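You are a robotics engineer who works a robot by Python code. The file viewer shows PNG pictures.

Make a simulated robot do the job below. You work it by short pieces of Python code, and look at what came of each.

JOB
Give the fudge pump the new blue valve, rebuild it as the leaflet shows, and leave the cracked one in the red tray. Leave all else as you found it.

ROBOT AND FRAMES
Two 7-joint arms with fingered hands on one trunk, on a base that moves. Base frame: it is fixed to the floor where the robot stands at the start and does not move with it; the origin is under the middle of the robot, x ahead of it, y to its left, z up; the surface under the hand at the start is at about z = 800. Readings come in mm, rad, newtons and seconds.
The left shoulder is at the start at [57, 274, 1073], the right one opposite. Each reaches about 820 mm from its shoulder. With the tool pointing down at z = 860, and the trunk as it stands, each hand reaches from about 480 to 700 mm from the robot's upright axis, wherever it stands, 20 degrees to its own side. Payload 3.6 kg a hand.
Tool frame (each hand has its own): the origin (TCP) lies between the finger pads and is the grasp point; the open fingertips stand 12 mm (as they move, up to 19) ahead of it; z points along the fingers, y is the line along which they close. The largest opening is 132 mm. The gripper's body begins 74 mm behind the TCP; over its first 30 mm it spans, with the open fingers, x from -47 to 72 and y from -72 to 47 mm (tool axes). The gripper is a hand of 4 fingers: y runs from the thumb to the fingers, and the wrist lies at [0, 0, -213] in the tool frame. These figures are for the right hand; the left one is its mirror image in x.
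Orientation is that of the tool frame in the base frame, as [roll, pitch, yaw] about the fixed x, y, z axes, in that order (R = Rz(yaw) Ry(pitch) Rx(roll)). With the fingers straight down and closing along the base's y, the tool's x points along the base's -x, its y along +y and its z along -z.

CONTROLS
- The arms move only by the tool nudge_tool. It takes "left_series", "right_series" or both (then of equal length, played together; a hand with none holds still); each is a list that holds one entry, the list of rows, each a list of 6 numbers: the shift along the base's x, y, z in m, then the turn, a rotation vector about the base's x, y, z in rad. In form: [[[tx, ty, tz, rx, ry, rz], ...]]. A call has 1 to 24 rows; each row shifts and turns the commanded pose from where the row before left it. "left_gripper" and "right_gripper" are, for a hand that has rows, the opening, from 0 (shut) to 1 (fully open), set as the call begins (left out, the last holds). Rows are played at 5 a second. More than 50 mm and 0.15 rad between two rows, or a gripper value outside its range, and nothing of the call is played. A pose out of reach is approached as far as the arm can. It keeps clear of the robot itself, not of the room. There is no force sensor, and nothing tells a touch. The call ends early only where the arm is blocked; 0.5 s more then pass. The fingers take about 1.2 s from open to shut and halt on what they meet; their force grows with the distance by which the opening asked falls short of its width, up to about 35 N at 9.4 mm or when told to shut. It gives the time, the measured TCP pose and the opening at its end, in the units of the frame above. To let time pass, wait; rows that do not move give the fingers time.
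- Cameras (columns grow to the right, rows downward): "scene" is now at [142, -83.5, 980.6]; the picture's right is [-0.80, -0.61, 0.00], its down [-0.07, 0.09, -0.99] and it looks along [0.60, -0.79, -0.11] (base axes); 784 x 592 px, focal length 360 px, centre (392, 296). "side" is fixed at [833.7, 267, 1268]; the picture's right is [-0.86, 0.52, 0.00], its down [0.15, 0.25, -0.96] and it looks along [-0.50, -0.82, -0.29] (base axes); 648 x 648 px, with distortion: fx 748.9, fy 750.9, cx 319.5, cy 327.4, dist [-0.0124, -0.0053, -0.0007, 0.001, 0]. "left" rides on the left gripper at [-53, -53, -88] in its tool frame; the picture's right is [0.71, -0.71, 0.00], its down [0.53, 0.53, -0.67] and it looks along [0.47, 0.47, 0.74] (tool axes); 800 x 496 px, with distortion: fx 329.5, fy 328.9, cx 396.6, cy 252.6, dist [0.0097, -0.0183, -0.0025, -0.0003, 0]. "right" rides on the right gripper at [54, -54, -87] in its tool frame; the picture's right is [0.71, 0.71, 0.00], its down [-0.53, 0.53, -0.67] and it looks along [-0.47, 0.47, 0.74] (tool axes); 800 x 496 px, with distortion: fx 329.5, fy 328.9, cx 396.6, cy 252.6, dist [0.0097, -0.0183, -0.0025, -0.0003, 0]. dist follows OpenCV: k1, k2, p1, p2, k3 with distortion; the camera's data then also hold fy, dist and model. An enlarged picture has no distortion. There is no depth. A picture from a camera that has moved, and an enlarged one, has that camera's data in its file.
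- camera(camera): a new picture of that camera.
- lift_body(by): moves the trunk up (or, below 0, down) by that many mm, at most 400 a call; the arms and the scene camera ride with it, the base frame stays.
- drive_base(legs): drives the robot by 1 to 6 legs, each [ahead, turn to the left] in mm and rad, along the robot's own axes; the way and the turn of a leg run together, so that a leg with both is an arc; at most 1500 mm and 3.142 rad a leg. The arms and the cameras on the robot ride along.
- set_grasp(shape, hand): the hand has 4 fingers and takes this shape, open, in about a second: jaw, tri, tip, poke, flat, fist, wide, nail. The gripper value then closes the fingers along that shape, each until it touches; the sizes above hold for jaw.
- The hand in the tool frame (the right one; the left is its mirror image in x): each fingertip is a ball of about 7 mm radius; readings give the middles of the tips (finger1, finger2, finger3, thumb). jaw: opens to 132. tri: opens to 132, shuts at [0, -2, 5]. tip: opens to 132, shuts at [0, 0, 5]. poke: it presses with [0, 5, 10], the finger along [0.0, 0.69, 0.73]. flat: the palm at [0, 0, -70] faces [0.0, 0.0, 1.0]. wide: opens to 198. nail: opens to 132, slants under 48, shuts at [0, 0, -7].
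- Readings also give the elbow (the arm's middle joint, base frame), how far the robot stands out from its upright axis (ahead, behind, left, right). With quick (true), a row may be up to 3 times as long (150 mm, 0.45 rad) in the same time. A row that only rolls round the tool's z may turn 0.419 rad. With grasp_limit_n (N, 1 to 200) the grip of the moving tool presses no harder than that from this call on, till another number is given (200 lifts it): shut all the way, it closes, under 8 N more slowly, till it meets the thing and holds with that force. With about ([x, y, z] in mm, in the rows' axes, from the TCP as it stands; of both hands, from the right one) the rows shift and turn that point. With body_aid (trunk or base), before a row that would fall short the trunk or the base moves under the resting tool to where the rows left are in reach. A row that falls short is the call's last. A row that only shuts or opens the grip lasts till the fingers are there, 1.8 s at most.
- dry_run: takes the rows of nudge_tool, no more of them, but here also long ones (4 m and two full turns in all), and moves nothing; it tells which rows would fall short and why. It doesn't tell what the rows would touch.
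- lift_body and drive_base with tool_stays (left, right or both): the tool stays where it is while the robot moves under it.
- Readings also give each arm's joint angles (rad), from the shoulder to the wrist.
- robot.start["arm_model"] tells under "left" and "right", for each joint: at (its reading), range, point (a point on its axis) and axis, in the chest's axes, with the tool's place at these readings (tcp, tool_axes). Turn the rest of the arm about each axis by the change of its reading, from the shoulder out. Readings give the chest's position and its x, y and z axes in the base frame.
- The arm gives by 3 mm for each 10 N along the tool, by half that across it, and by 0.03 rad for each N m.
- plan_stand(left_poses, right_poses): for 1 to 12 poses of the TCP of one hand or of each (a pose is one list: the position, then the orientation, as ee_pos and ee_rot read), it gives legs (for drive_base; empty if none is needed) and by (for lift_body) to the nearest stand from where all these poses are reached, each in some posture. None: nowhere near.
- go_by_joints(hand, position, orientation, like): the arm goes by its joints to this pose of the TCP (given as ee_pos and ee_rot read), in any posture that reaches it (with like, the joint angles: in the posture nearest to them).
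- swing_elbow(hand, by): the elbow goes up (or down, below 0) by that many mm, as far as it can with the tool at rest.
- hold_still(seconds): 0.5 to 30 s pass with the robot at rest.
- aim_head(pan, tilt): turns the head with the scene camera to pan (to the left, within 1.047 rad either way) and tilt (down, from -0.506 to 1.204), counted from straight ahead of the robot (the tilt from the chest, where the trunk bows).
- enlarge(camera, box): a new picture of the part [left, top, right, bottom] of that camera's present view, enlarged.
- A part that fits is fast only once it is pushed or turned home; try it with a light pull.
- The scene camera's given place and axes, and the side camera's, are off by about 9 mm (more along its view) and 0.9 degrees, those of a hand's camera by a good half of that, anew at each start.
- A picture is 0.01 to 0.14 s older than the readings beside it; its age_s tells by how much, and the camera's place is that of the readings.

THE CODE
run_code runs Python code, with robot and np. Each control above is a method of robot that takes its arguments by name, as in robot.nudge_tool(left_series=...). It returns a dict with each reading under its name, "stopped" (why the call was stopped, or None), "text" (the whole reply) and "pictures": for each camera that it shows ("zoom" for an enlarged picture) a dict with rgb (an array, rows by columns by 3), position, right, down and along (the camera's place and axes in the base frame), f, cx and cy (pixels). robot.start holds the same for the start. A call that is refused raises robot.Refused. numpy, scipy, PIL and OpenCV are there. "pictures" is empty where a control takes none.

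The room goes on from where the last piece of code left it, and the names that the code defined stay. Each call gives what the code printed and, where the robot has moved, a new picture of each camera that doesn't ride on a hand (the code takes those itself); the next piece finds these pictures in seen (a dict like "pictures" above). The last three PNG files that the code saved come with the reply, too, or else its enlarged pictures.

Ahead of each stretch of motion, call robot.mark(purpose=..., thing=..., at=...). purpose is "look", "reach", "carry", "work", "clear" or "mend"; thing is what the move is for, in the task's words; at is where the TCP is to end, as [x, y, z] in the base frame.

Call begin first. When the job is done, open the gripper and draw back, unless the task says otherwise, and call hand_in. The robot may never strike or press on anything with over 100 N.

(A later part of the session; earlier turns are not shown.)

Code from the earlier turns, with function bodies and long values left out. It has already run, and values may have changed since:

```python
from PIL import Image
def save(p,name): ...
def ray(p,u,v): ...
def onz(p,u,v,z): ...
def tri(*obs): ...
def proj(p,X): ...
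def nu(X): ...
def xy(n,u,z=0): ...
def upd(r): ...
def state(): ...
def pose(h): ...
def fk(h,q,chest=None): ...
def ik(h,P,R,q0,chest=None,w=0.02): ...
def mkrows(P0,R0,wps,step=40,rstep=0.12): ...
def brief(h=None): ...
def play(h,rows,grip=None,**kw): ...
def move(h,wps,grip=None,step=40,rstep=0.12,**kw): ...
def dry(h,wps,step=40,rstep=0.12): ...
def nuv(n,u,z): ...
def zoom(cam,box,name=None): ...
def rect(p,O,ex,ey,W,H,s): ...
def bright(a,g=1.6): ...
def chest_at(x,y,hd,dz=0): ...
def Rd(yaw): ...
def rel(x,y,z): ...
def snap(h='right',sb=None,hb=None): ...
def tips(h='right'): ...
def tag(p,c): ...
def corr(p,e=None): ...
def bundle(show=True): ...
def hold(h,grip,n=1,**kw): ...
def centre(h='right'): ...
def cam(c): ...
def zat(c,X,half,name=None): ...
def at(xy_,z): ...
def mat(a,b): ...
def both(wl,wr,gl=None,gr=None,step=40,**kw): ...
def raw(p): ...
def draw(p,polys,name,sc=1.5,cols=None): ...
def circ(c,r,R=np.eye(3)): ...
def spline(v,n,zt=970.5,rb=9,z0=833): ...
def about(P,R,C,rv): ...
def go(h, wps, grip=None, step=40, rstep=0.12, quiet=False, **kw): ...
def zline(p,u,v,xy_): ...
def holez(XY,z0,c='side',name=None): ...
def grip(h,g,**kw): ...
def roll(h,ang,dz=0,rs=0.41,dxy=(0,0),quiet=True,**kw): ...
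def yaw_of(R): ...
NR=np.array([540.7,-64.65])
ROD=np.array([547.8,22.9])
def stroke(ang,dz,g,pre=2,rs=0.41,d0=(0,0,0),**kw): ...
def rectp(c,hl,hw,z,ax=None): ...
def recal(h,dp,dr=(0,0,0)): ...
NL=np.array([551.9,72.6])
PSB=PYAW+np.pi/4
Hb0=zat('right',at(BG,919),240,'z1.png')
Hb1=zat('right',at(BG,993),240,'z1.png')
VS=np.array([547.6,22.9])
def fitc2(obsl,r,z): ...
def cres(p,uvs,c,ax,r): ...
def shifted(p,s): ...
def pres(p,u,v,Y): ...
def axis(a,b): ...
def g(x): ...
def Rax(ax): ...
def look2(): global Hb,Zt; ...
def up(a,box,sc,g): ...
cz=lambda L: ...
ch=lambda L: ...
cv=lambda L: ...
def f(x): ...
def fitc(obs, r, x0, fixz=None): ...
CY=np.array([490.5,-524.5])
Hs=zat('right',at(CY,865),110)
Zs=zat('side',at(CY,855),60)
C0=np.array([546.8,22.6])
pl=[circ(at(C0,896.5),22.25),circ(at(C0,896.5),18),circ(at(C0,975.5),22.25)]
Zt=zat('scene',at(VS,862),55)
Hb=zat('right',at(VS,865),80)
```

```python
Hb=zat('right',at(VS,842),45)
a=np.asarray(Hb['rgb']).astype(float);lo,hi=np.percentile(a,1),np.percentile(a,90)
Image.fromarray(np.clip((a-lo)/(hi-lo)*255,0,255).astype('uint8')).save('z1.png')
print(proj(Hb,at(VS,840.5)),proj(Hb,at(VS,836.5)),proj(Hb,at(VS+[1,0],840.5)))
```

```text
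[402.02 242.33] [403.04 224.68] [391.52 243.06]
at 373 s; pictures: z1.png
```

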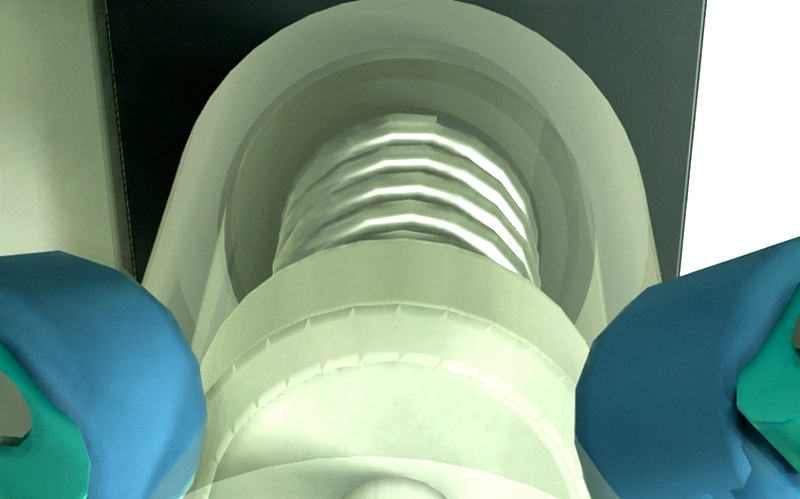

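```python
go('right',[(np.array([546.9,21.9,917.3]),None),(np.array([546.9,21.9,909.0]),None,3)])
print(centre())
Zt=zat('scene',at(VS,862),55);Hb=zat('right',at(VS,865),80)
Zt2=dict(Zt);Zt2['rgb']=bright(np.asarray(Zt['rgb']),1.6)
draw(Zt2,[circ(at(VS,831.5),22.25)],'z0.png',1);Image.fromarray(bright(np.asarray(Hb['rgb']),1.6)).save('z1.png')
```

```text
right at [547.   23.2 906.8] err [ 0.1  1.3 -2.2] roterr(mrad) [ 5. -1.  2.] open 39.9 j7 2.438 t 374.3
[549.   23.8 906.8]
at 374 s; pictures: scene, side, z0.png, z1.png
```

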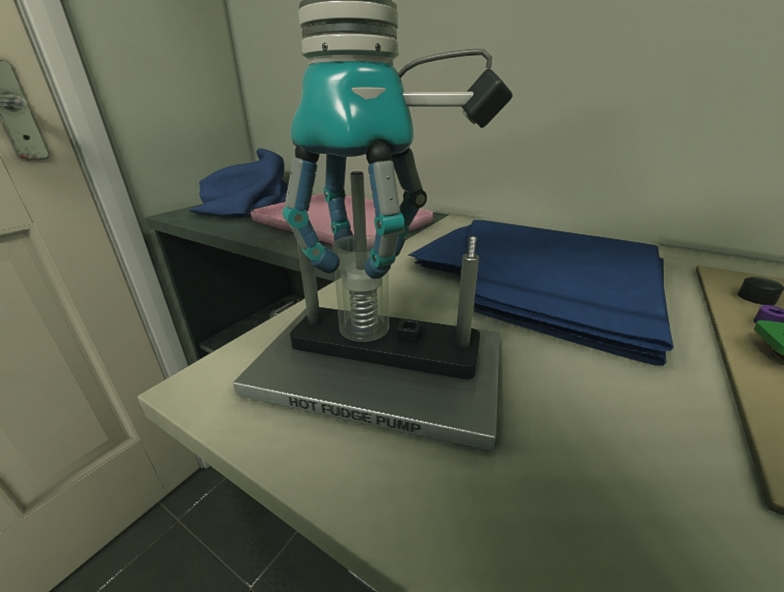

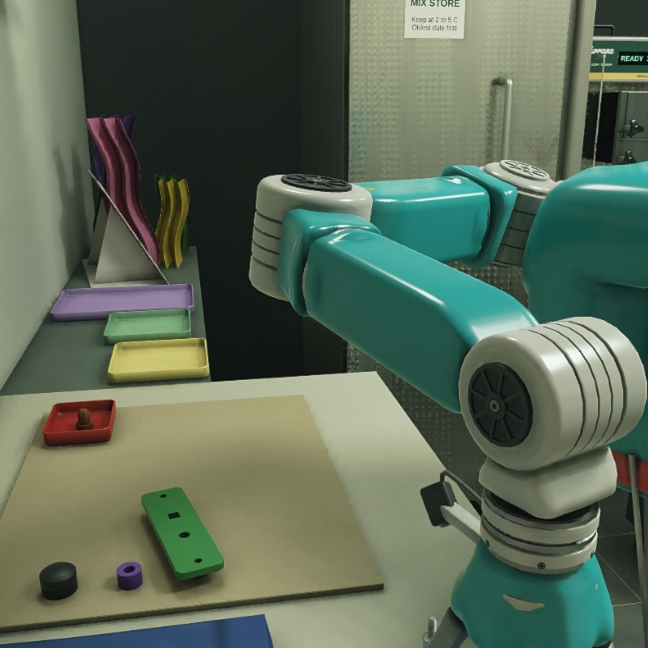

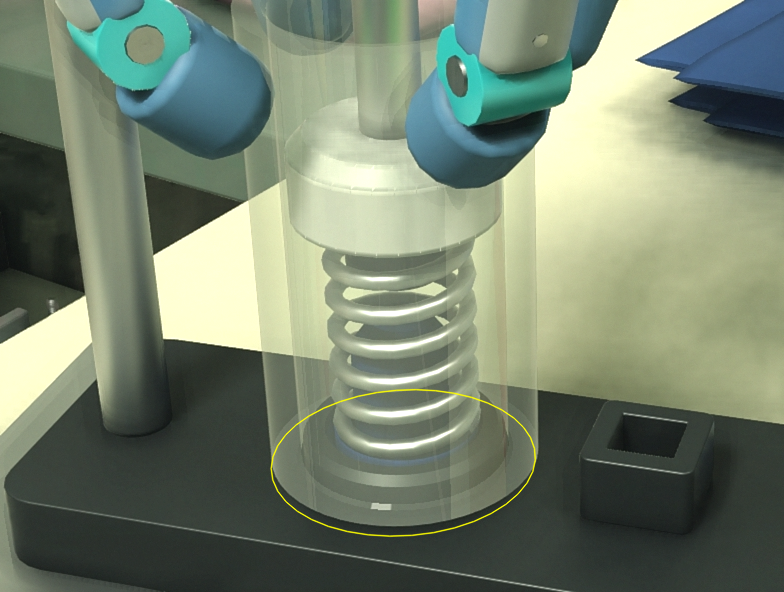

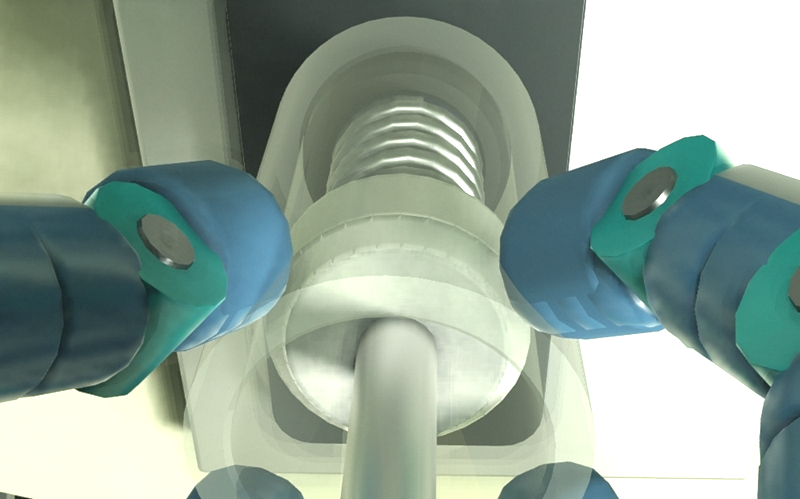

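```python
go('right',[(np.array([546.8,21.8,907.3]),None)])
robot.mark(purpose="clear",thing="clear cylinder",at=[547,22,992])
go('right',[(np.array([547,21.8,907.4]),None),(np.array([547.2,21.8,907.5]),None),(np.array([547.4,21.8,907.7]),None),(np.array([547.4,21.8,935]),None,14),(np.array([547.4,21.8,992]),None,29)],grip=0.45)
Zt=zat('scene',at(VS,880),85);Hb=zat('right',at(VS,910),110)
Zt2=dict(Zt);Zt2['rgb']=bright(np.asarray(Zt['rgb']),1.6)
draw(Zt2,[circ(at(VS,831.5),22.25),circ(at(VS,910.5),22.25)],'z0.png',1);draw(Hb,[circ(at(VS,910.5),22.25),circ(at(VS,968),5)],'z1.png',1)
Zs=zat('side',np.array([594,-415,828]),62);save(Zs,'z2.png')
```

```text
right at [545.7  23.2 906.8] err [-1.1  1.4 -0.5] roterr(mrad) [ 7. -2.  2.] open 39.9 j7 2.438 t 375.0
right at [546.8  23.5 992.1] err [-0.6  1.7  0.1] roterr(mrad) [ 7. -2.  2.] open 58.9 j7 2.414 t 377.7
at 378 s; pictures: scene, side, z0.png, z1.png, z2.png
```

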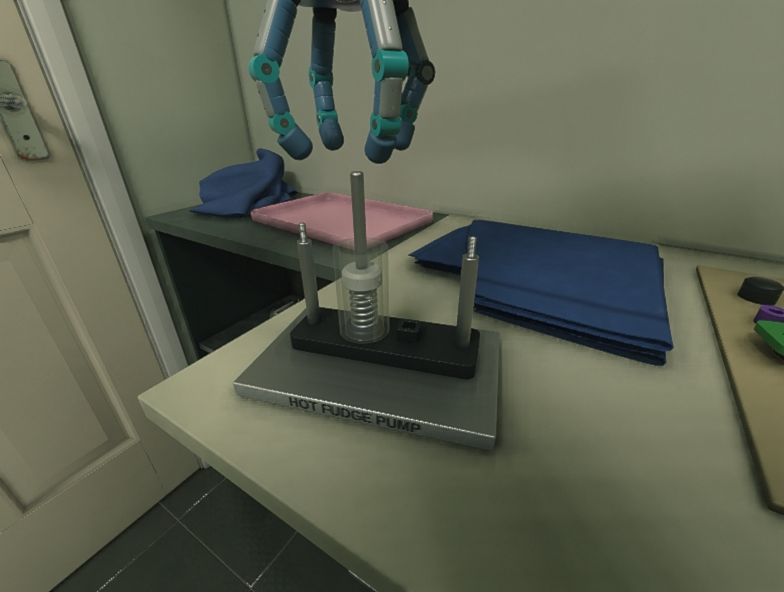

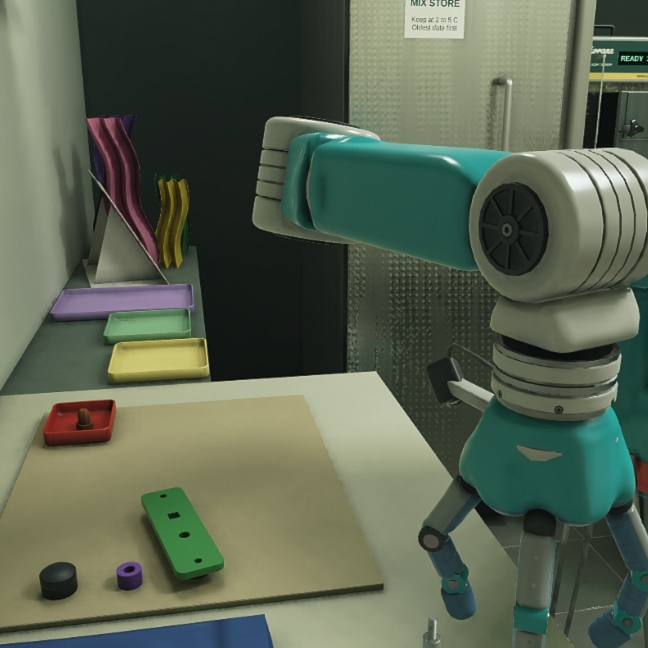

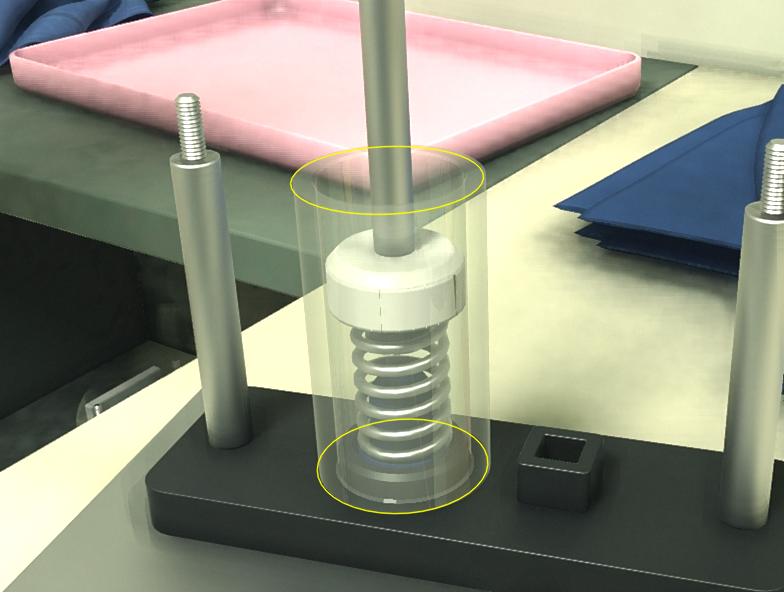

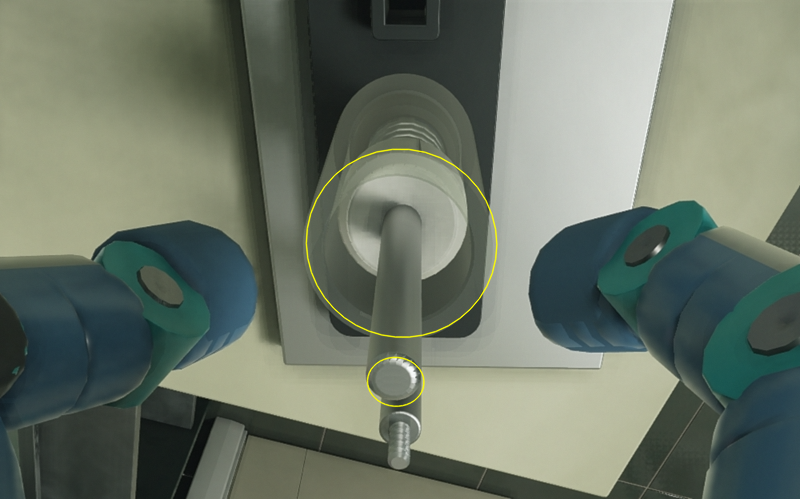

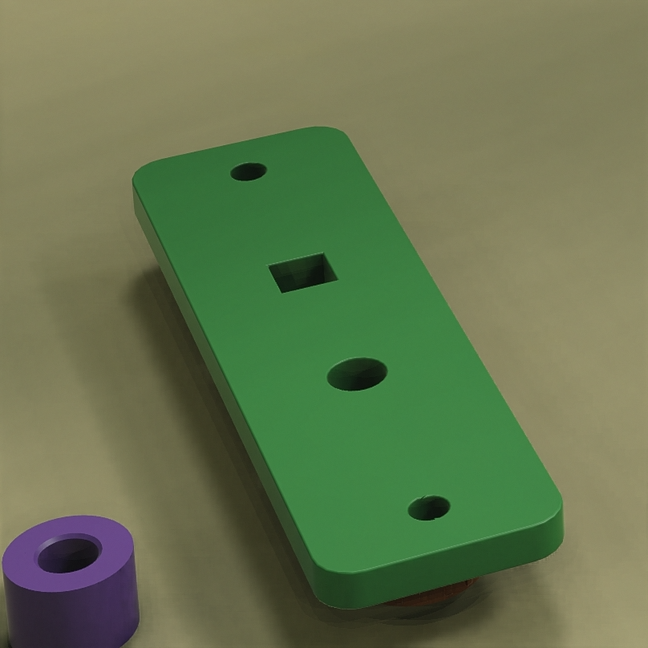

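```python
robot.mark(purpose="reach",thing="green bridge",at=[593.3,-422.3,830.8])
go('right',[(np.array([550,-20,998]),None),(np.array([566,-160,985]),None),(np.array([590,-385,915]),Rd(PSB-0.015)),(np.array([593.6,-420,888]),None),(np.array([593.6,-423.5,860]),None,28)],grip=0.66,step=46)
print(centre())
Hs=zat('right',np.array([593.3,-422.3,829.8]),215,None)
draw(Hs,[[at([593.3,-422.3],829.8)],[at(pose('right')[0][:2],829.8)]],'z0.png',1.5)
for k in ('Hb0','Hb1'):
    p=globals()[k];print(k,np.asarray(p['rgb']).shape,p['f'],p['position'])
Image.fromarray(np.asarray(Hb0['rgb']).astype('uint8')).save('z1.png');Image.fromarray(np.asarray(Hb1['rgb']).astype('uint8')).save('z2.png')
```

```text
right at [ 595.1 -424.4  859.9] err [ 1.5 -0.9 -0.1] roterr(mrad) [-2. -4.  8.] open 85.6 j7 1.705 t 381.0
[ 594.9 -424.3  859.9]
Hb0 (499, 800, 3) 317.0 [ 537.74  -78.44 1008.68]
Hb1 (499, 800, 3) 317.1 [ 538.34  -77.64 1085.28]
at 381 s; pictures: scene, side, z0.png, z1.png, z2.png
```

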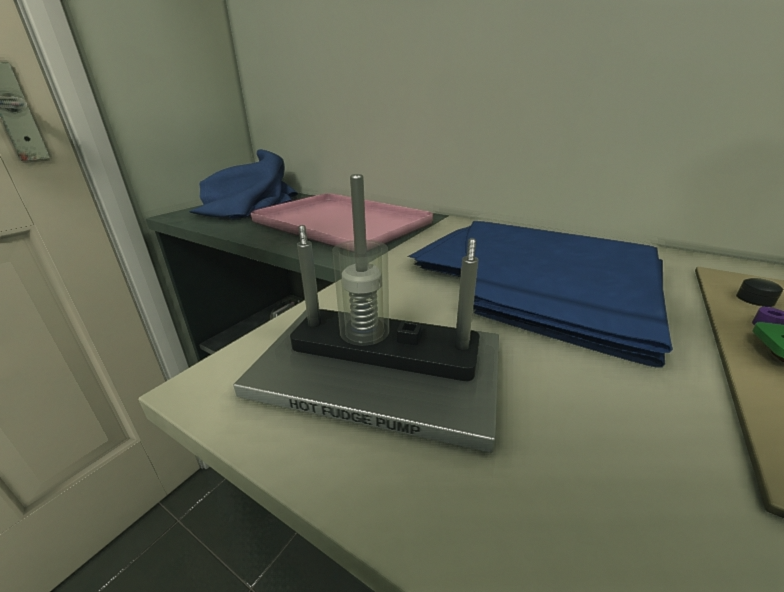

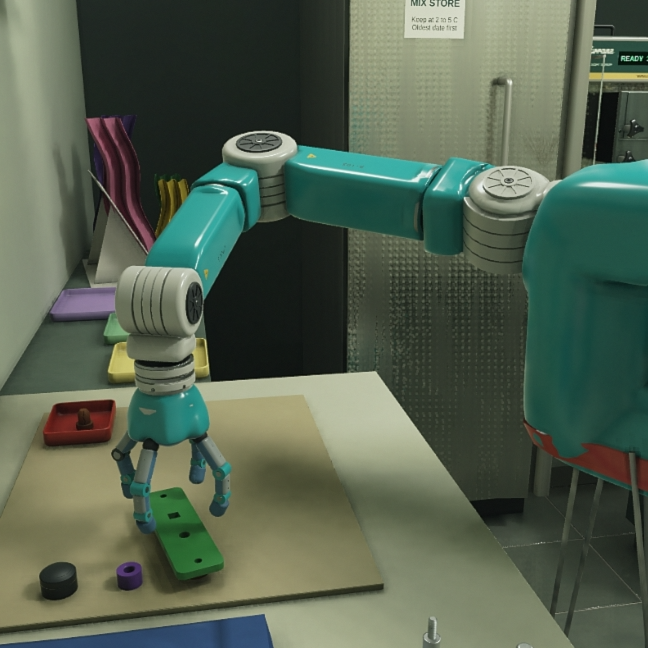

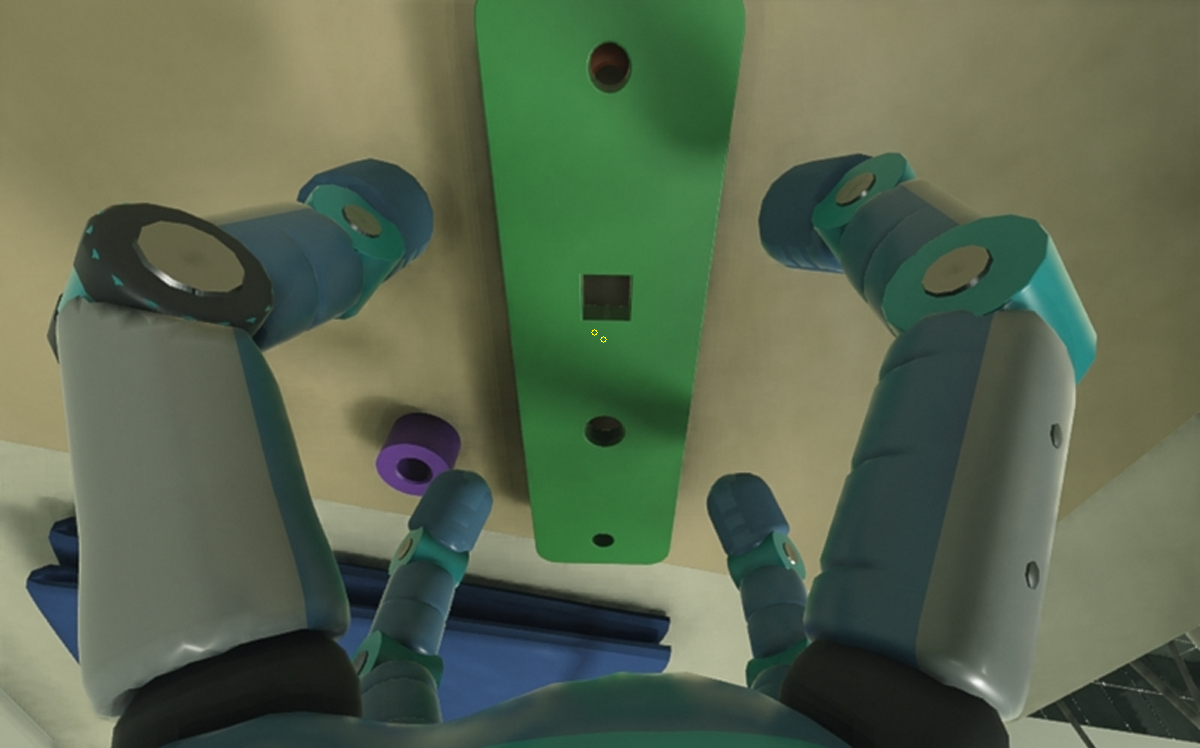

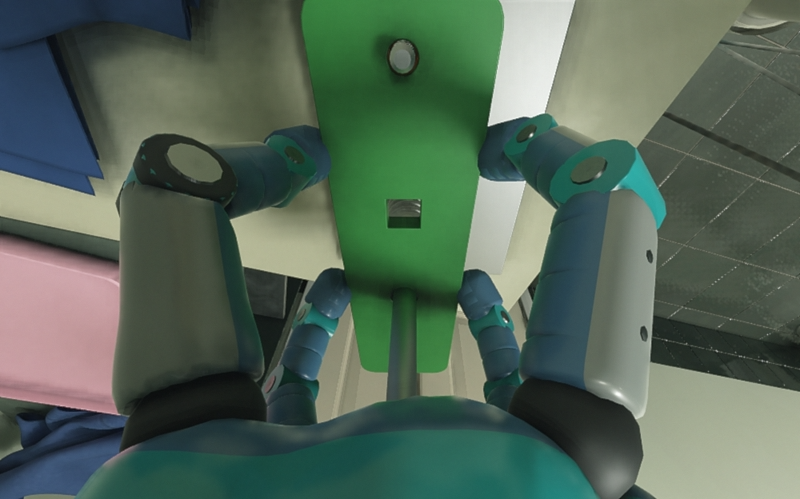

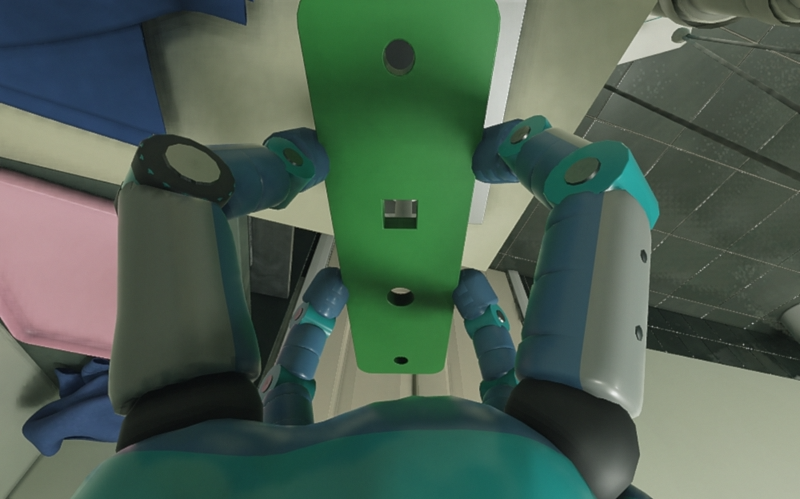

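```python
f=lambda u:(u+.5)/1.5-.5
H=[onz(Hs,f(u),f(v),829.8) for u,v in [(609.5,67),(607,297.5),(604.5,431),(603,540)]]
for h in H:print(h)
d=H[3]-H[0];print(np.linalg.norm(d),np.arctan2(-d[0],d[1]),H[0]+d/np.linalg.norm(d)*58)
print(np.linalg.norm(NL-NR),np.arctan2(-(NL-NR)[0],(NL-NR)[1]))
print(yaw_of(pose('right')[1]),PSB)
```

```text
[ 586.64 -478.49  829.8 ]
[ 591.18 -433.35  829.8 ]
[ 595.66 -391.89  829.8 ]
[ 600.85 -341.98  829.8 ]
137.24676770624083 -0.10374969323191215 [ 592.65 -420.8   829.8 ]
137.70621808763755 -0.08142250242657242
0.6965834682241567 0.7039756609708758
at 381 s; pictures: none, as the robot has not moved
```

```python
go('right',[(np.array([591.8,-420.6,830.8]),Rd(PSB-0.027),12)])
hold('right',0.0,grasp_limit_n=15)
Hs=zat('right',np.array([593.3,-422.3,829.8]),215,None);save(Hs,'z0.png')
Zs=zat('side',np.array([594,-415,835]),75);save(Zs,'z1.png')
```

```text
right at [ 591.8 -419.8  830.9] err [0.  0.8 0.1] roterr(mrad) [4. 2. 1.] open 85.6 j7 1.74 t 381.9
right pos [592.0, -419.8, 831.3] rot [3.137, 0.003, -2.464] open 69.3 q [1.122, 1.499, -1.386, 1.906, -1.58, 1.178, 1.74]
 tips [[41.9, -0.3, 4.8], [0.9, 41.2, 5.4], [-42.4, 0.2, 5.3], [0.4, -41.0, 5.4]] centre [ 592.1 -419.6  831.3]
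at 383 s; pictures: scene, side, z0.png, z1.png
```

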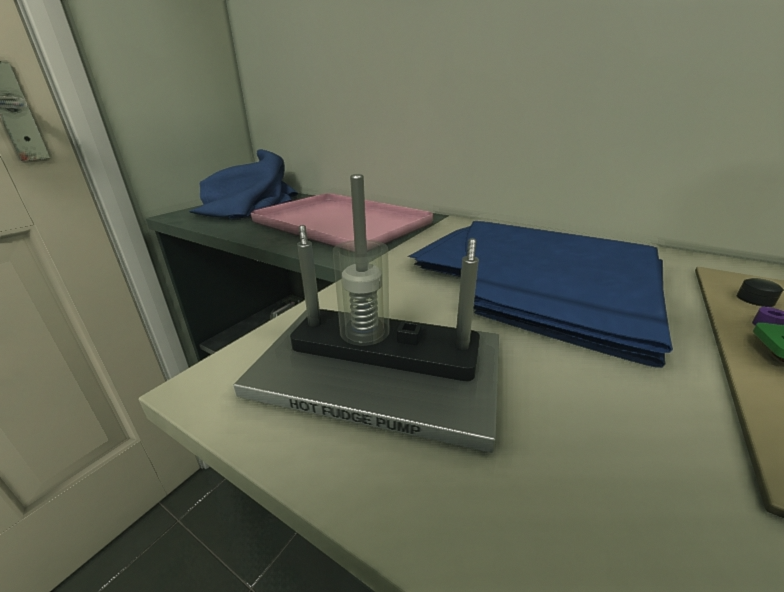

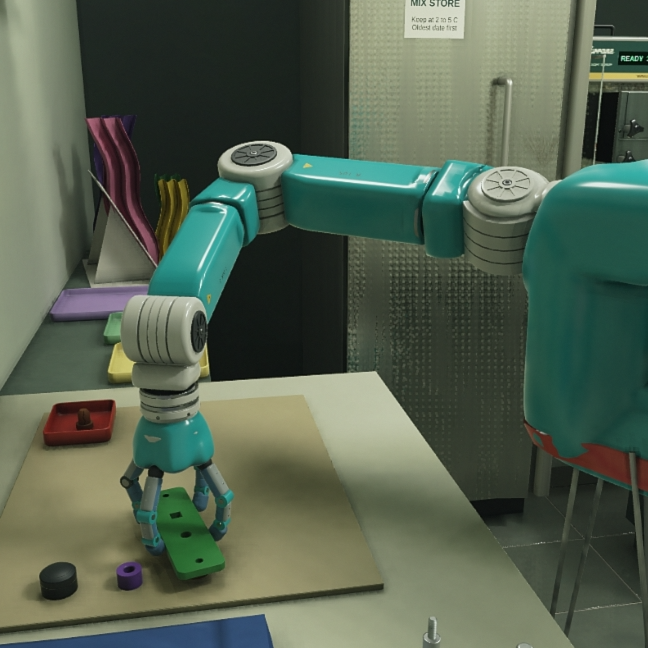

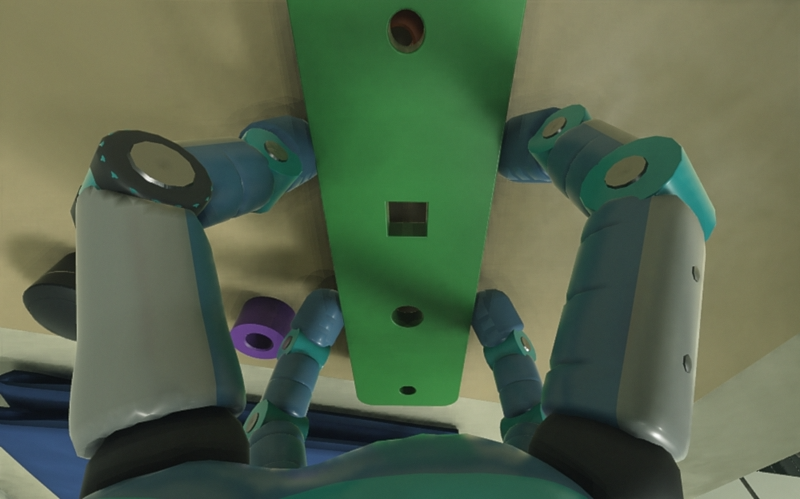

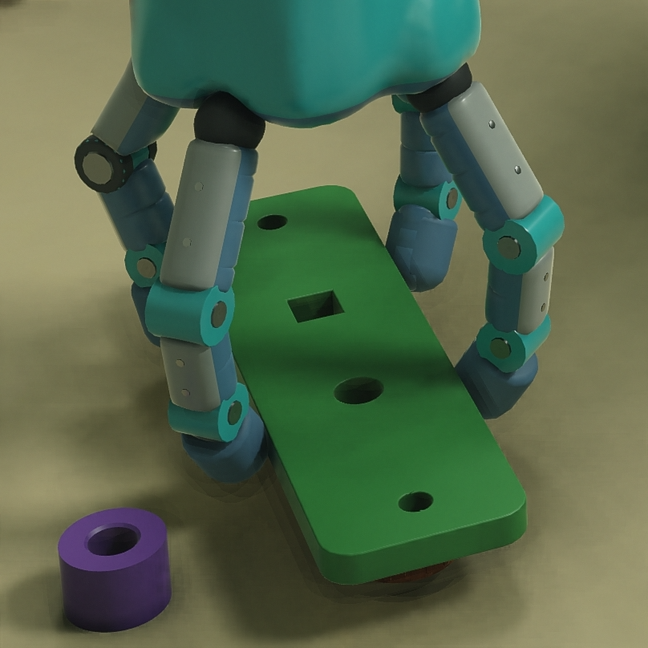

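```python
robot.mark(purpose="carry",thing="green bridge",at=[546,-6.4,919.3])
go('right',[(np.array([591.8,-420.6,846]),None,15),(np.array([589,-405,890]),None),(np.array([572,-240,975]),None),(np.array([556,-110,997]),Rd(PSB)),(np.array([547,-18,997]),None,35),(np.array([546.2,-7.8,992]),None),(np.array([546.2,-7.8,982]),None)],step=42)
print(centre())
Hs=zat('right',at([546,-6.4],981),215,None);save(Hs,'z0.png')
Zt=zat('scene',at([546,3],955),115);save(Zt,'z1.png')
Zs=zat('side',at(ROD+[0,-10],975),90);save(Zs,'z2.png')
```

```text
right at [546.6  -5.7 981.1] err [ 0.4  2.1 -0.9] roterr(mrad) [ 5. -1.  4.] open 65.2 j7 2.443 t 387.0
[546.5  -5.2 981.1]
at 387 s; pictures: scene, side, z0.png, z1.png, z2.png
```

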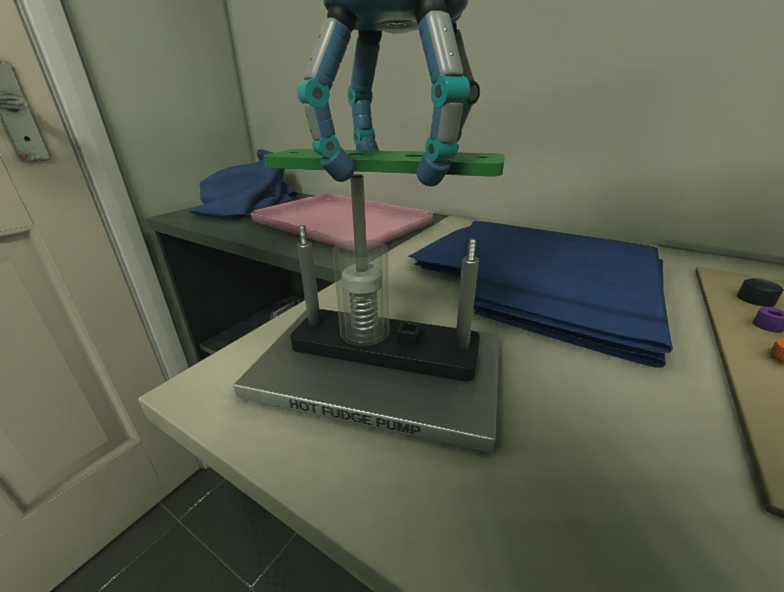

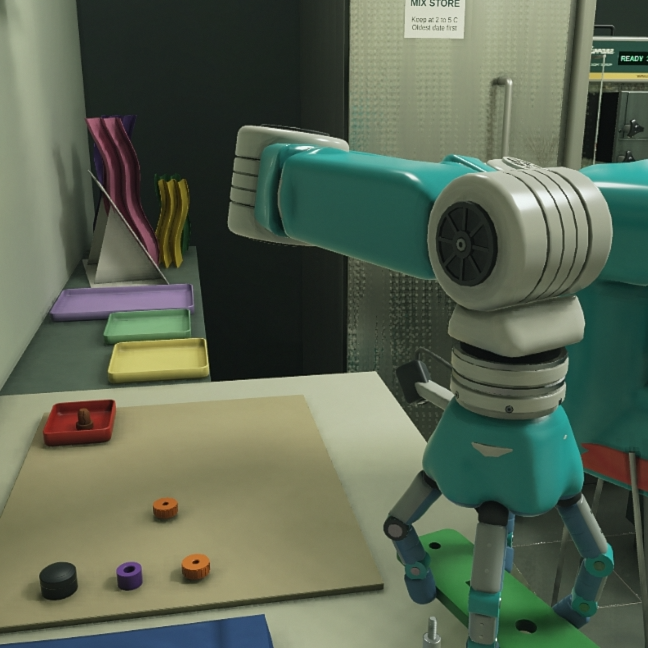

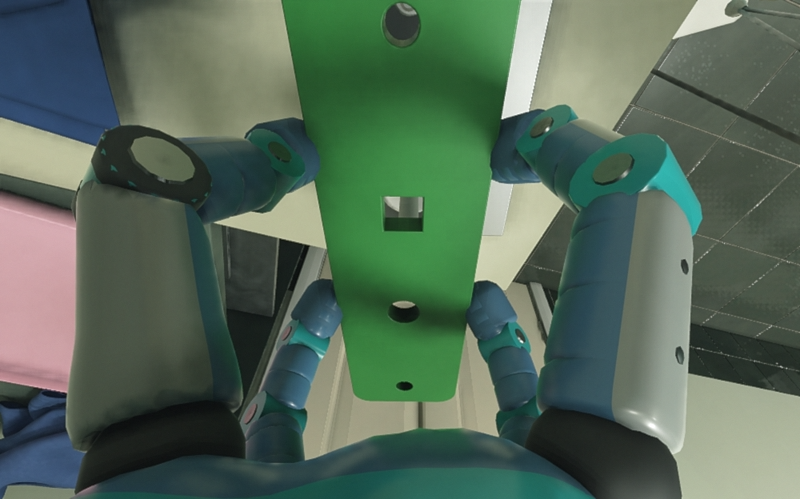

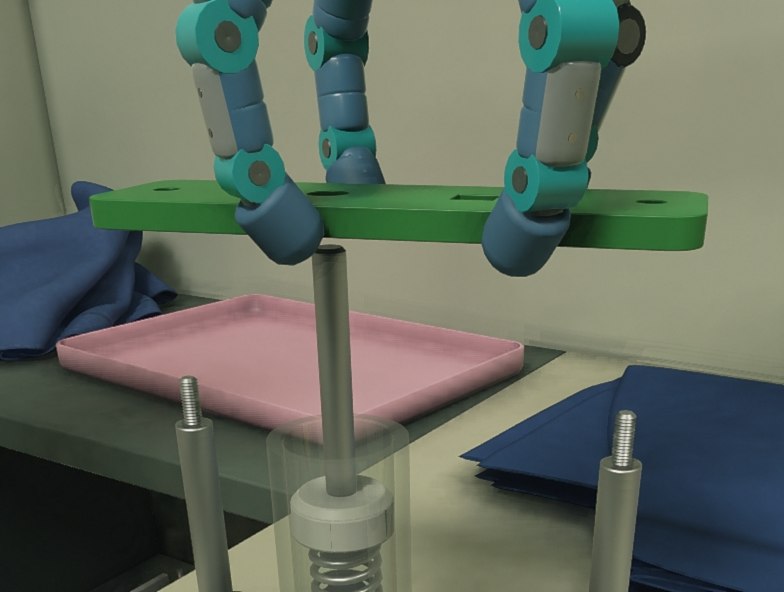

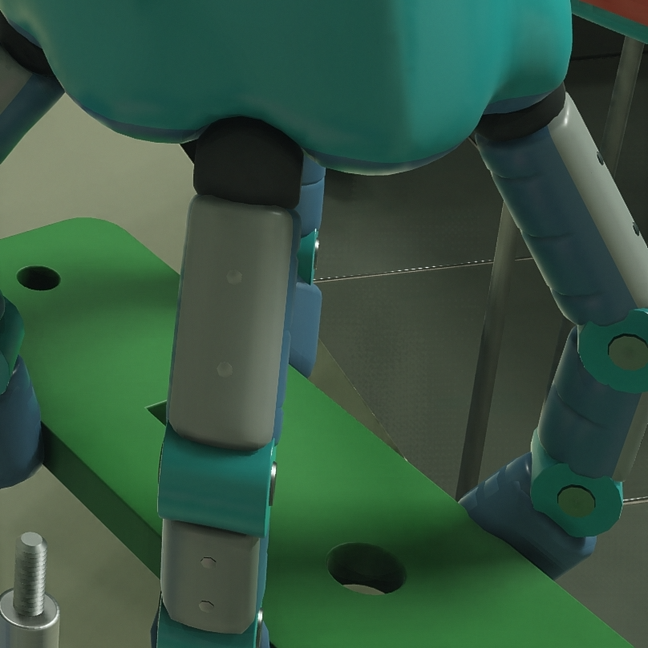

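```python
hR=tri((Hs,402,24),(Zt,652,201.5));hM=tri((Hs,403.5,311.5),(Zt,327,193.5));hL=tri((Hs,404,385.5),(Zt,166.5,188.5))
print(hR,hM,hL)
print('side',tri((Hs,402,24),(Zt,652,201.5),(Zs,38.5,278)),tri((Hs,403.5,311.5),(Zt,327,193.5),(Zs,367,568)))
print('rod',zline(Zt,329.5,248,ROD),'L',zline(Zt,189,379,NL),'R',zline(Zt,626,413,NR),'R side',zline(Zs,31,538,NR),tri((Zt,626,413),(Zs,31,538)))
for n,h,xy in (('R',(652,201.5),NR),('M',(327,193.5),ROD),('L',(166.5,188.5),NL)):print(n,zline(Zt,*h,xy))
print('rod by hand cam',onz(Hb,393.5,378,968))
```

```text
(array([540.5, -65.7, 982.6]), [0.1, 0.1]) (array([548.2,  21.7, 982.2]), [0.3, 0.3]) (array([552.5,  71.3, 982.4]), [0.2, 0.2])
side (array([540.9, -65.8, 982.5]), [0.5, 0.1, 0.5]) (array([548.1,  21.5, 982.3]), [0.3, 0.3, 0.2])
rod (967.85, array([ 0.27, -0.93])) L (925.72, array([ 0.32, -0.68])) R (926.24, array([-0.  , -0.07])) R side (926.58, array([ 0.14, -0.13])) (array([540.7, -64.8, 926.3]), [0.1, 0.1])
R (982.58, array([-0.05, -1.14]))
M (982.38, array([ 0.3 , -1.02]))
L (982.52, array([ 0.58, -1.23]))
rod by hand cam [547.83  22.07 968.  ]
at 387 s; pictures: none, as the robot has not moved
```

```python
go('right',[(np.array([546.1,-7.2,977]),Rd(PSB+0.003),5),(np.array([546.1,-7.2,965]),None,4),(np.array([546.1,-7.2,936.0]),None,10)])
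Hs=zat('right',at([546,-6.4],935),215,None);save(Hs,'z0.png')
Zt=zat('scene',at([546,3],925),95);save(Zt,'z1.png')
Zs=zat('side',at(NR,935),45);save(Zs,'z2.png')
```

```text
right at [546.6  -4.8 935.7] err [ 0.5  2.4 -0.3] roterr(mrad) [7. 1. 1.] open 65.2 j7 2.456 t 389.1
at 389 s; pictures: scene, side, z0.png, z1.png, z2.png
```

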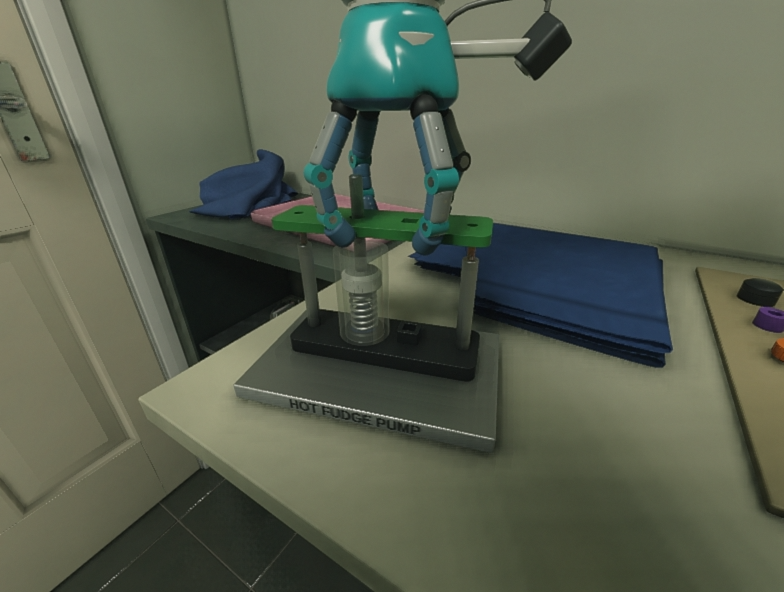

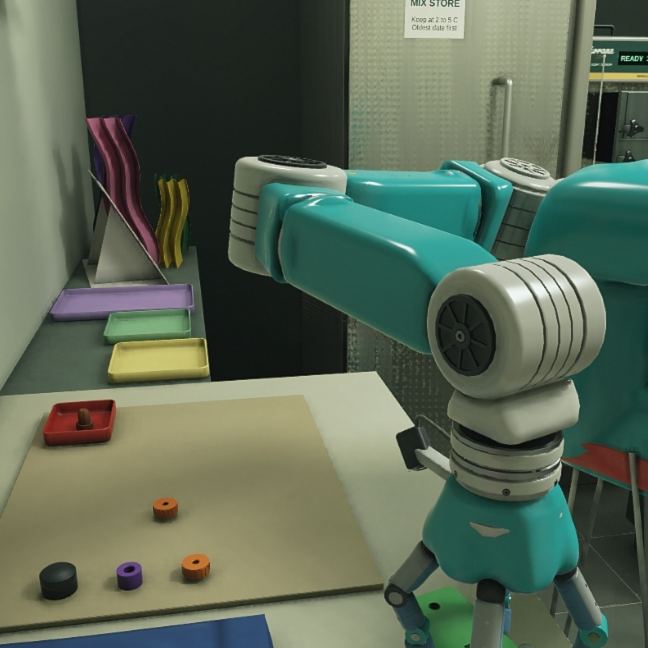

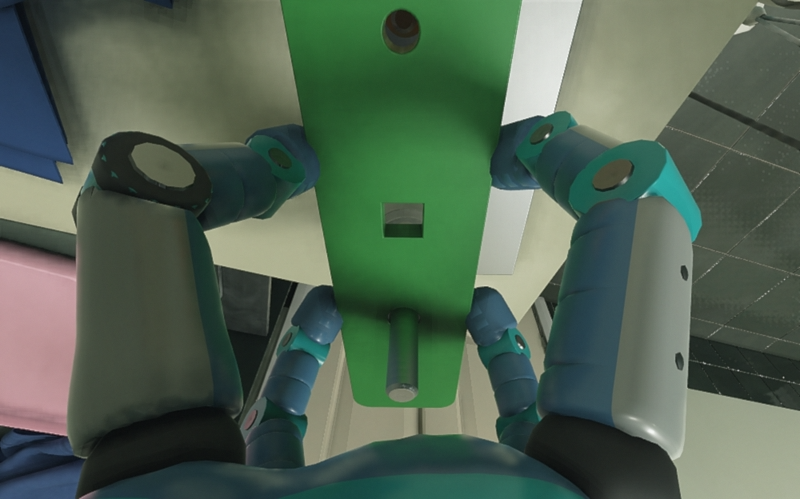

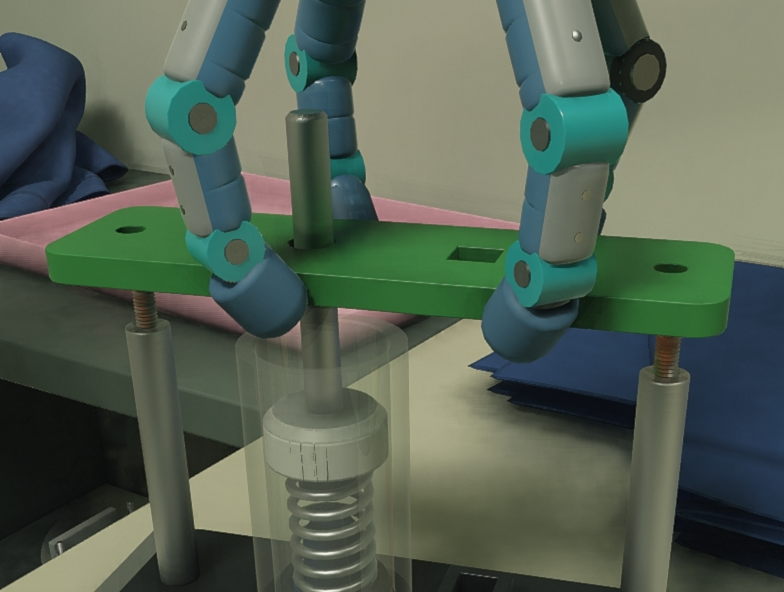

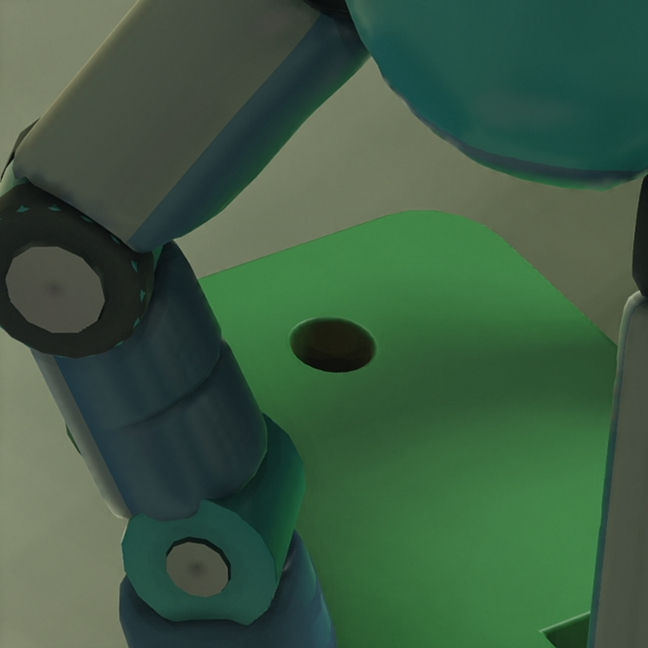

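```python
print(tri((Hs,401.5,31.5),(Zt,671,268),(Zs,333,345)))
print(tri((Zt,671,268),(Zs,333,345)))
print('R',zline(Zt,671,268,NR),'R stud',zline(Zt,665,373,NR))
print('L',zline(Zt,130,229.5,NL),'L stud',zline(Zt,147,326,NL))
Hr=zat('right',at(NR,930),40);Image.fromarray(bright(np.asarray(Hr['rgb']),1.8)).save('z0.png')
for z in (926.4,929,937):print(proj(Hr,at(NR,z)))
Zl=zat('scene',at(NL,925),30);Image.fromarray(bright(np.asarray(Zl['rgb']),1.5)).save('z1.png')
```

```text
(array([540.8, -63.8, 937. ]), [0.2, 0.2, 0.1])
(array([540.9, -63.7, 937. ]), [0.1, 0.1])
R (937.13, array([0.03, 0.94])) R stud (911.29, array([-0.01, -0.13]))
L (937.25, array([-0.39,  0.81])) L stud (910.86, array([ 0.1, -0.2]))
[402.26 120.96]
[400.66 131.08]
[395.21 165.52]
at 389 s; pictures: z0.png, z1.png
```

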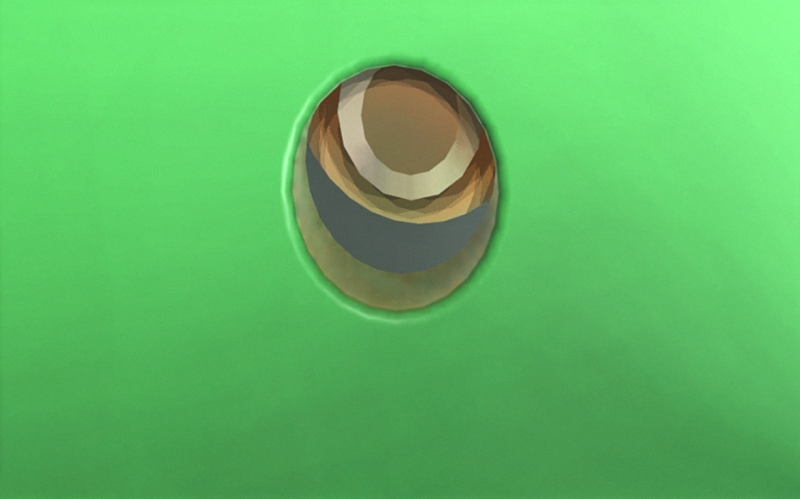

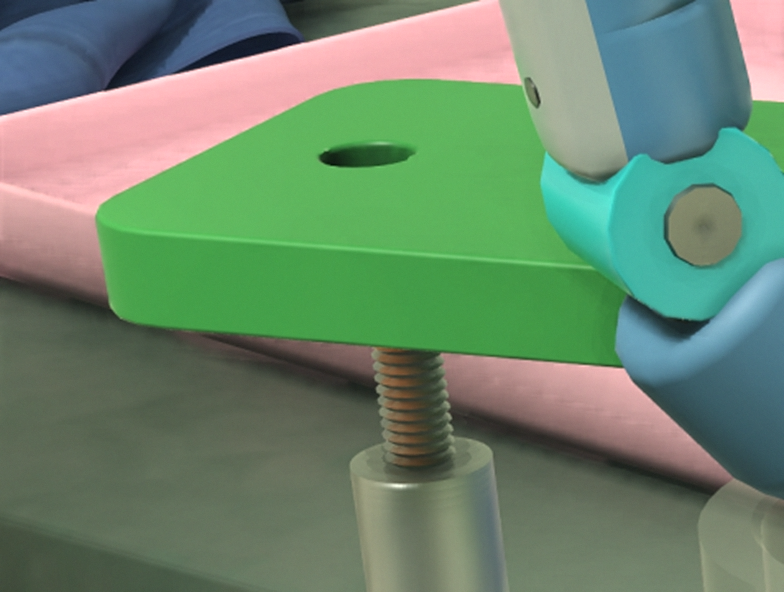

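```python
go('right',[(np.array([546.0,-8.2,935.0]),None),(np.array([546.0,-8.2,930]),None,3),(np.array([546.0,-8.2,918.2]),None,3)])
Hs=zat('right',at([546,-6.4],918),215,None);save(Hs,'z0.png')
Zt=zat('scene',at([546,3],910),95);save(Zt,'z1.png')
```

```text
right at [546.9  -6.7 919. ] err [0.9 1.5 0.8] roterr(mrad) [7. 1. 1.] open 64.9 j7 2.457 t 391.0
at 391 s; pictures: scene, side, z0.png, z1.png
```

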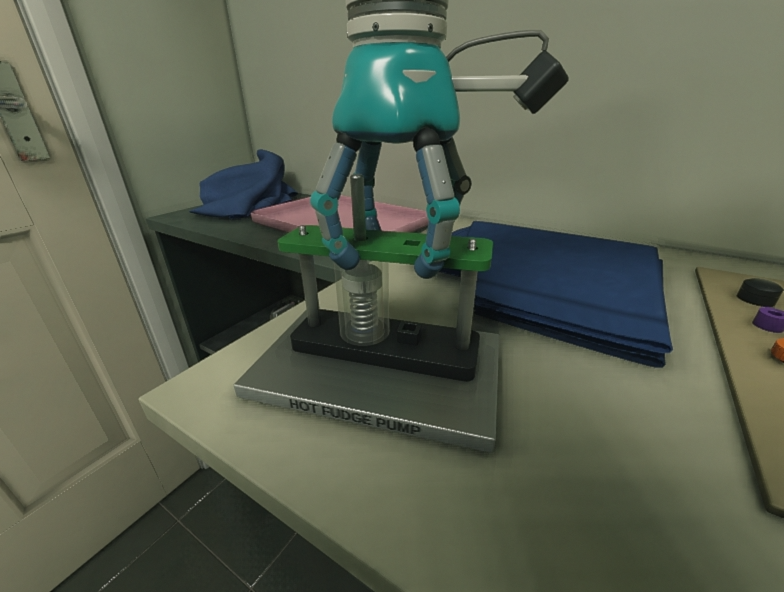

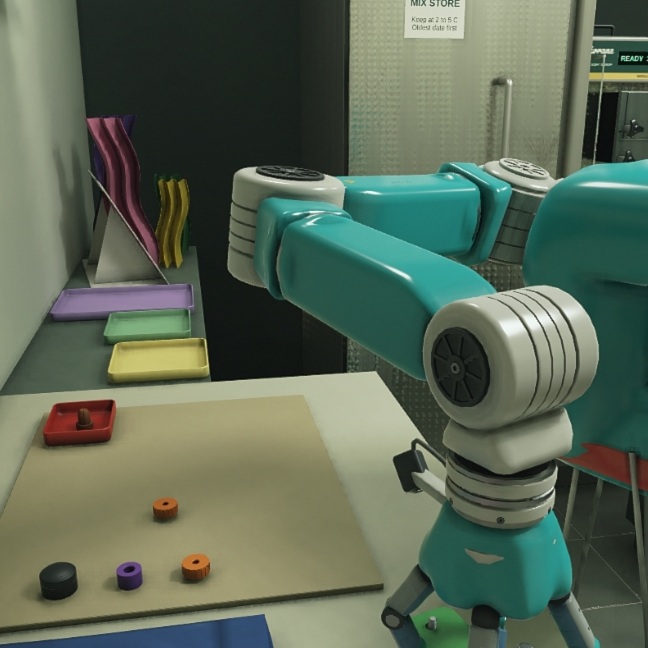

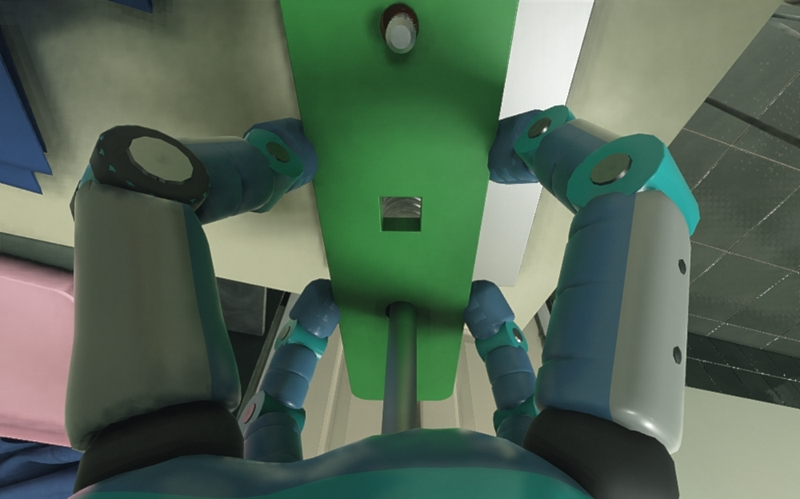

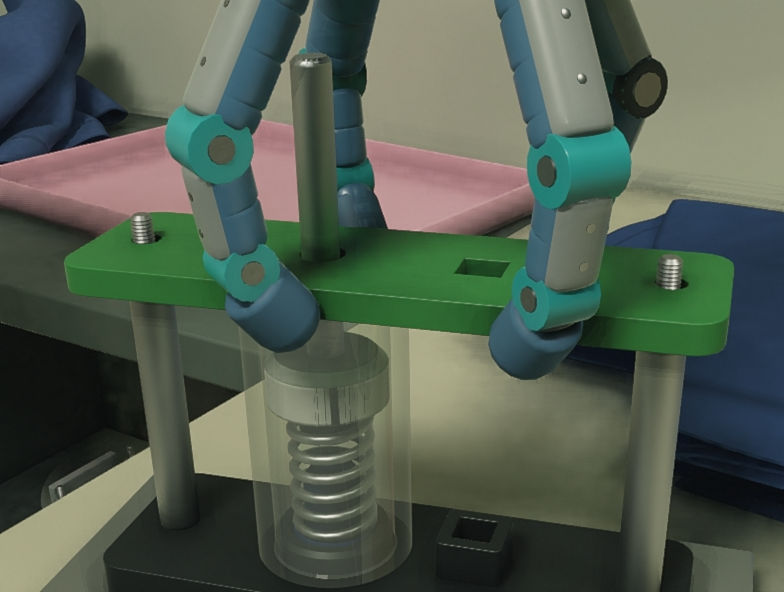

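```python
print(zline(Zt,671,286,NR),zline(Zt,144,241,NL))
robot.mark(purpose="clear",thing="green bridge",at=[546,-8,990])
go('right',[(np.array([546.0,-8.2,918.0]),None),(np.array([546.0,-8.2,918.1]),None),(np.array([546.0,-8.2,918.3]),None),(np.array([546.0,-8.2,945]),None,14),(np.array([546,-10,990]),None,24)],grip=0.62)
Zt=zat('scene',at([546,3],910),95);save(Zt,'z2.png')
Zs=zat('side',np.array([600,-353.8,818]),30);print(holez([600,-353.8],821.8))
draw(Zs,[circ([600,-353.8,821.8],13)],'z1.png',1)
```

```text
(919.24, array([-0.03, -0.78])) (918.99, array([ 0.16, -0.34]))
right at [545.7  -9.1 990.6] err [-0.3  0.9  0.6] roterr(mrad) [ 8. -1.  1.] open 81.7 j7 2.443 t 393.7
(821.18, array([-0.38,  0.14]))
at 394 s; pictures: scene, side, z2.png, z1.png
```

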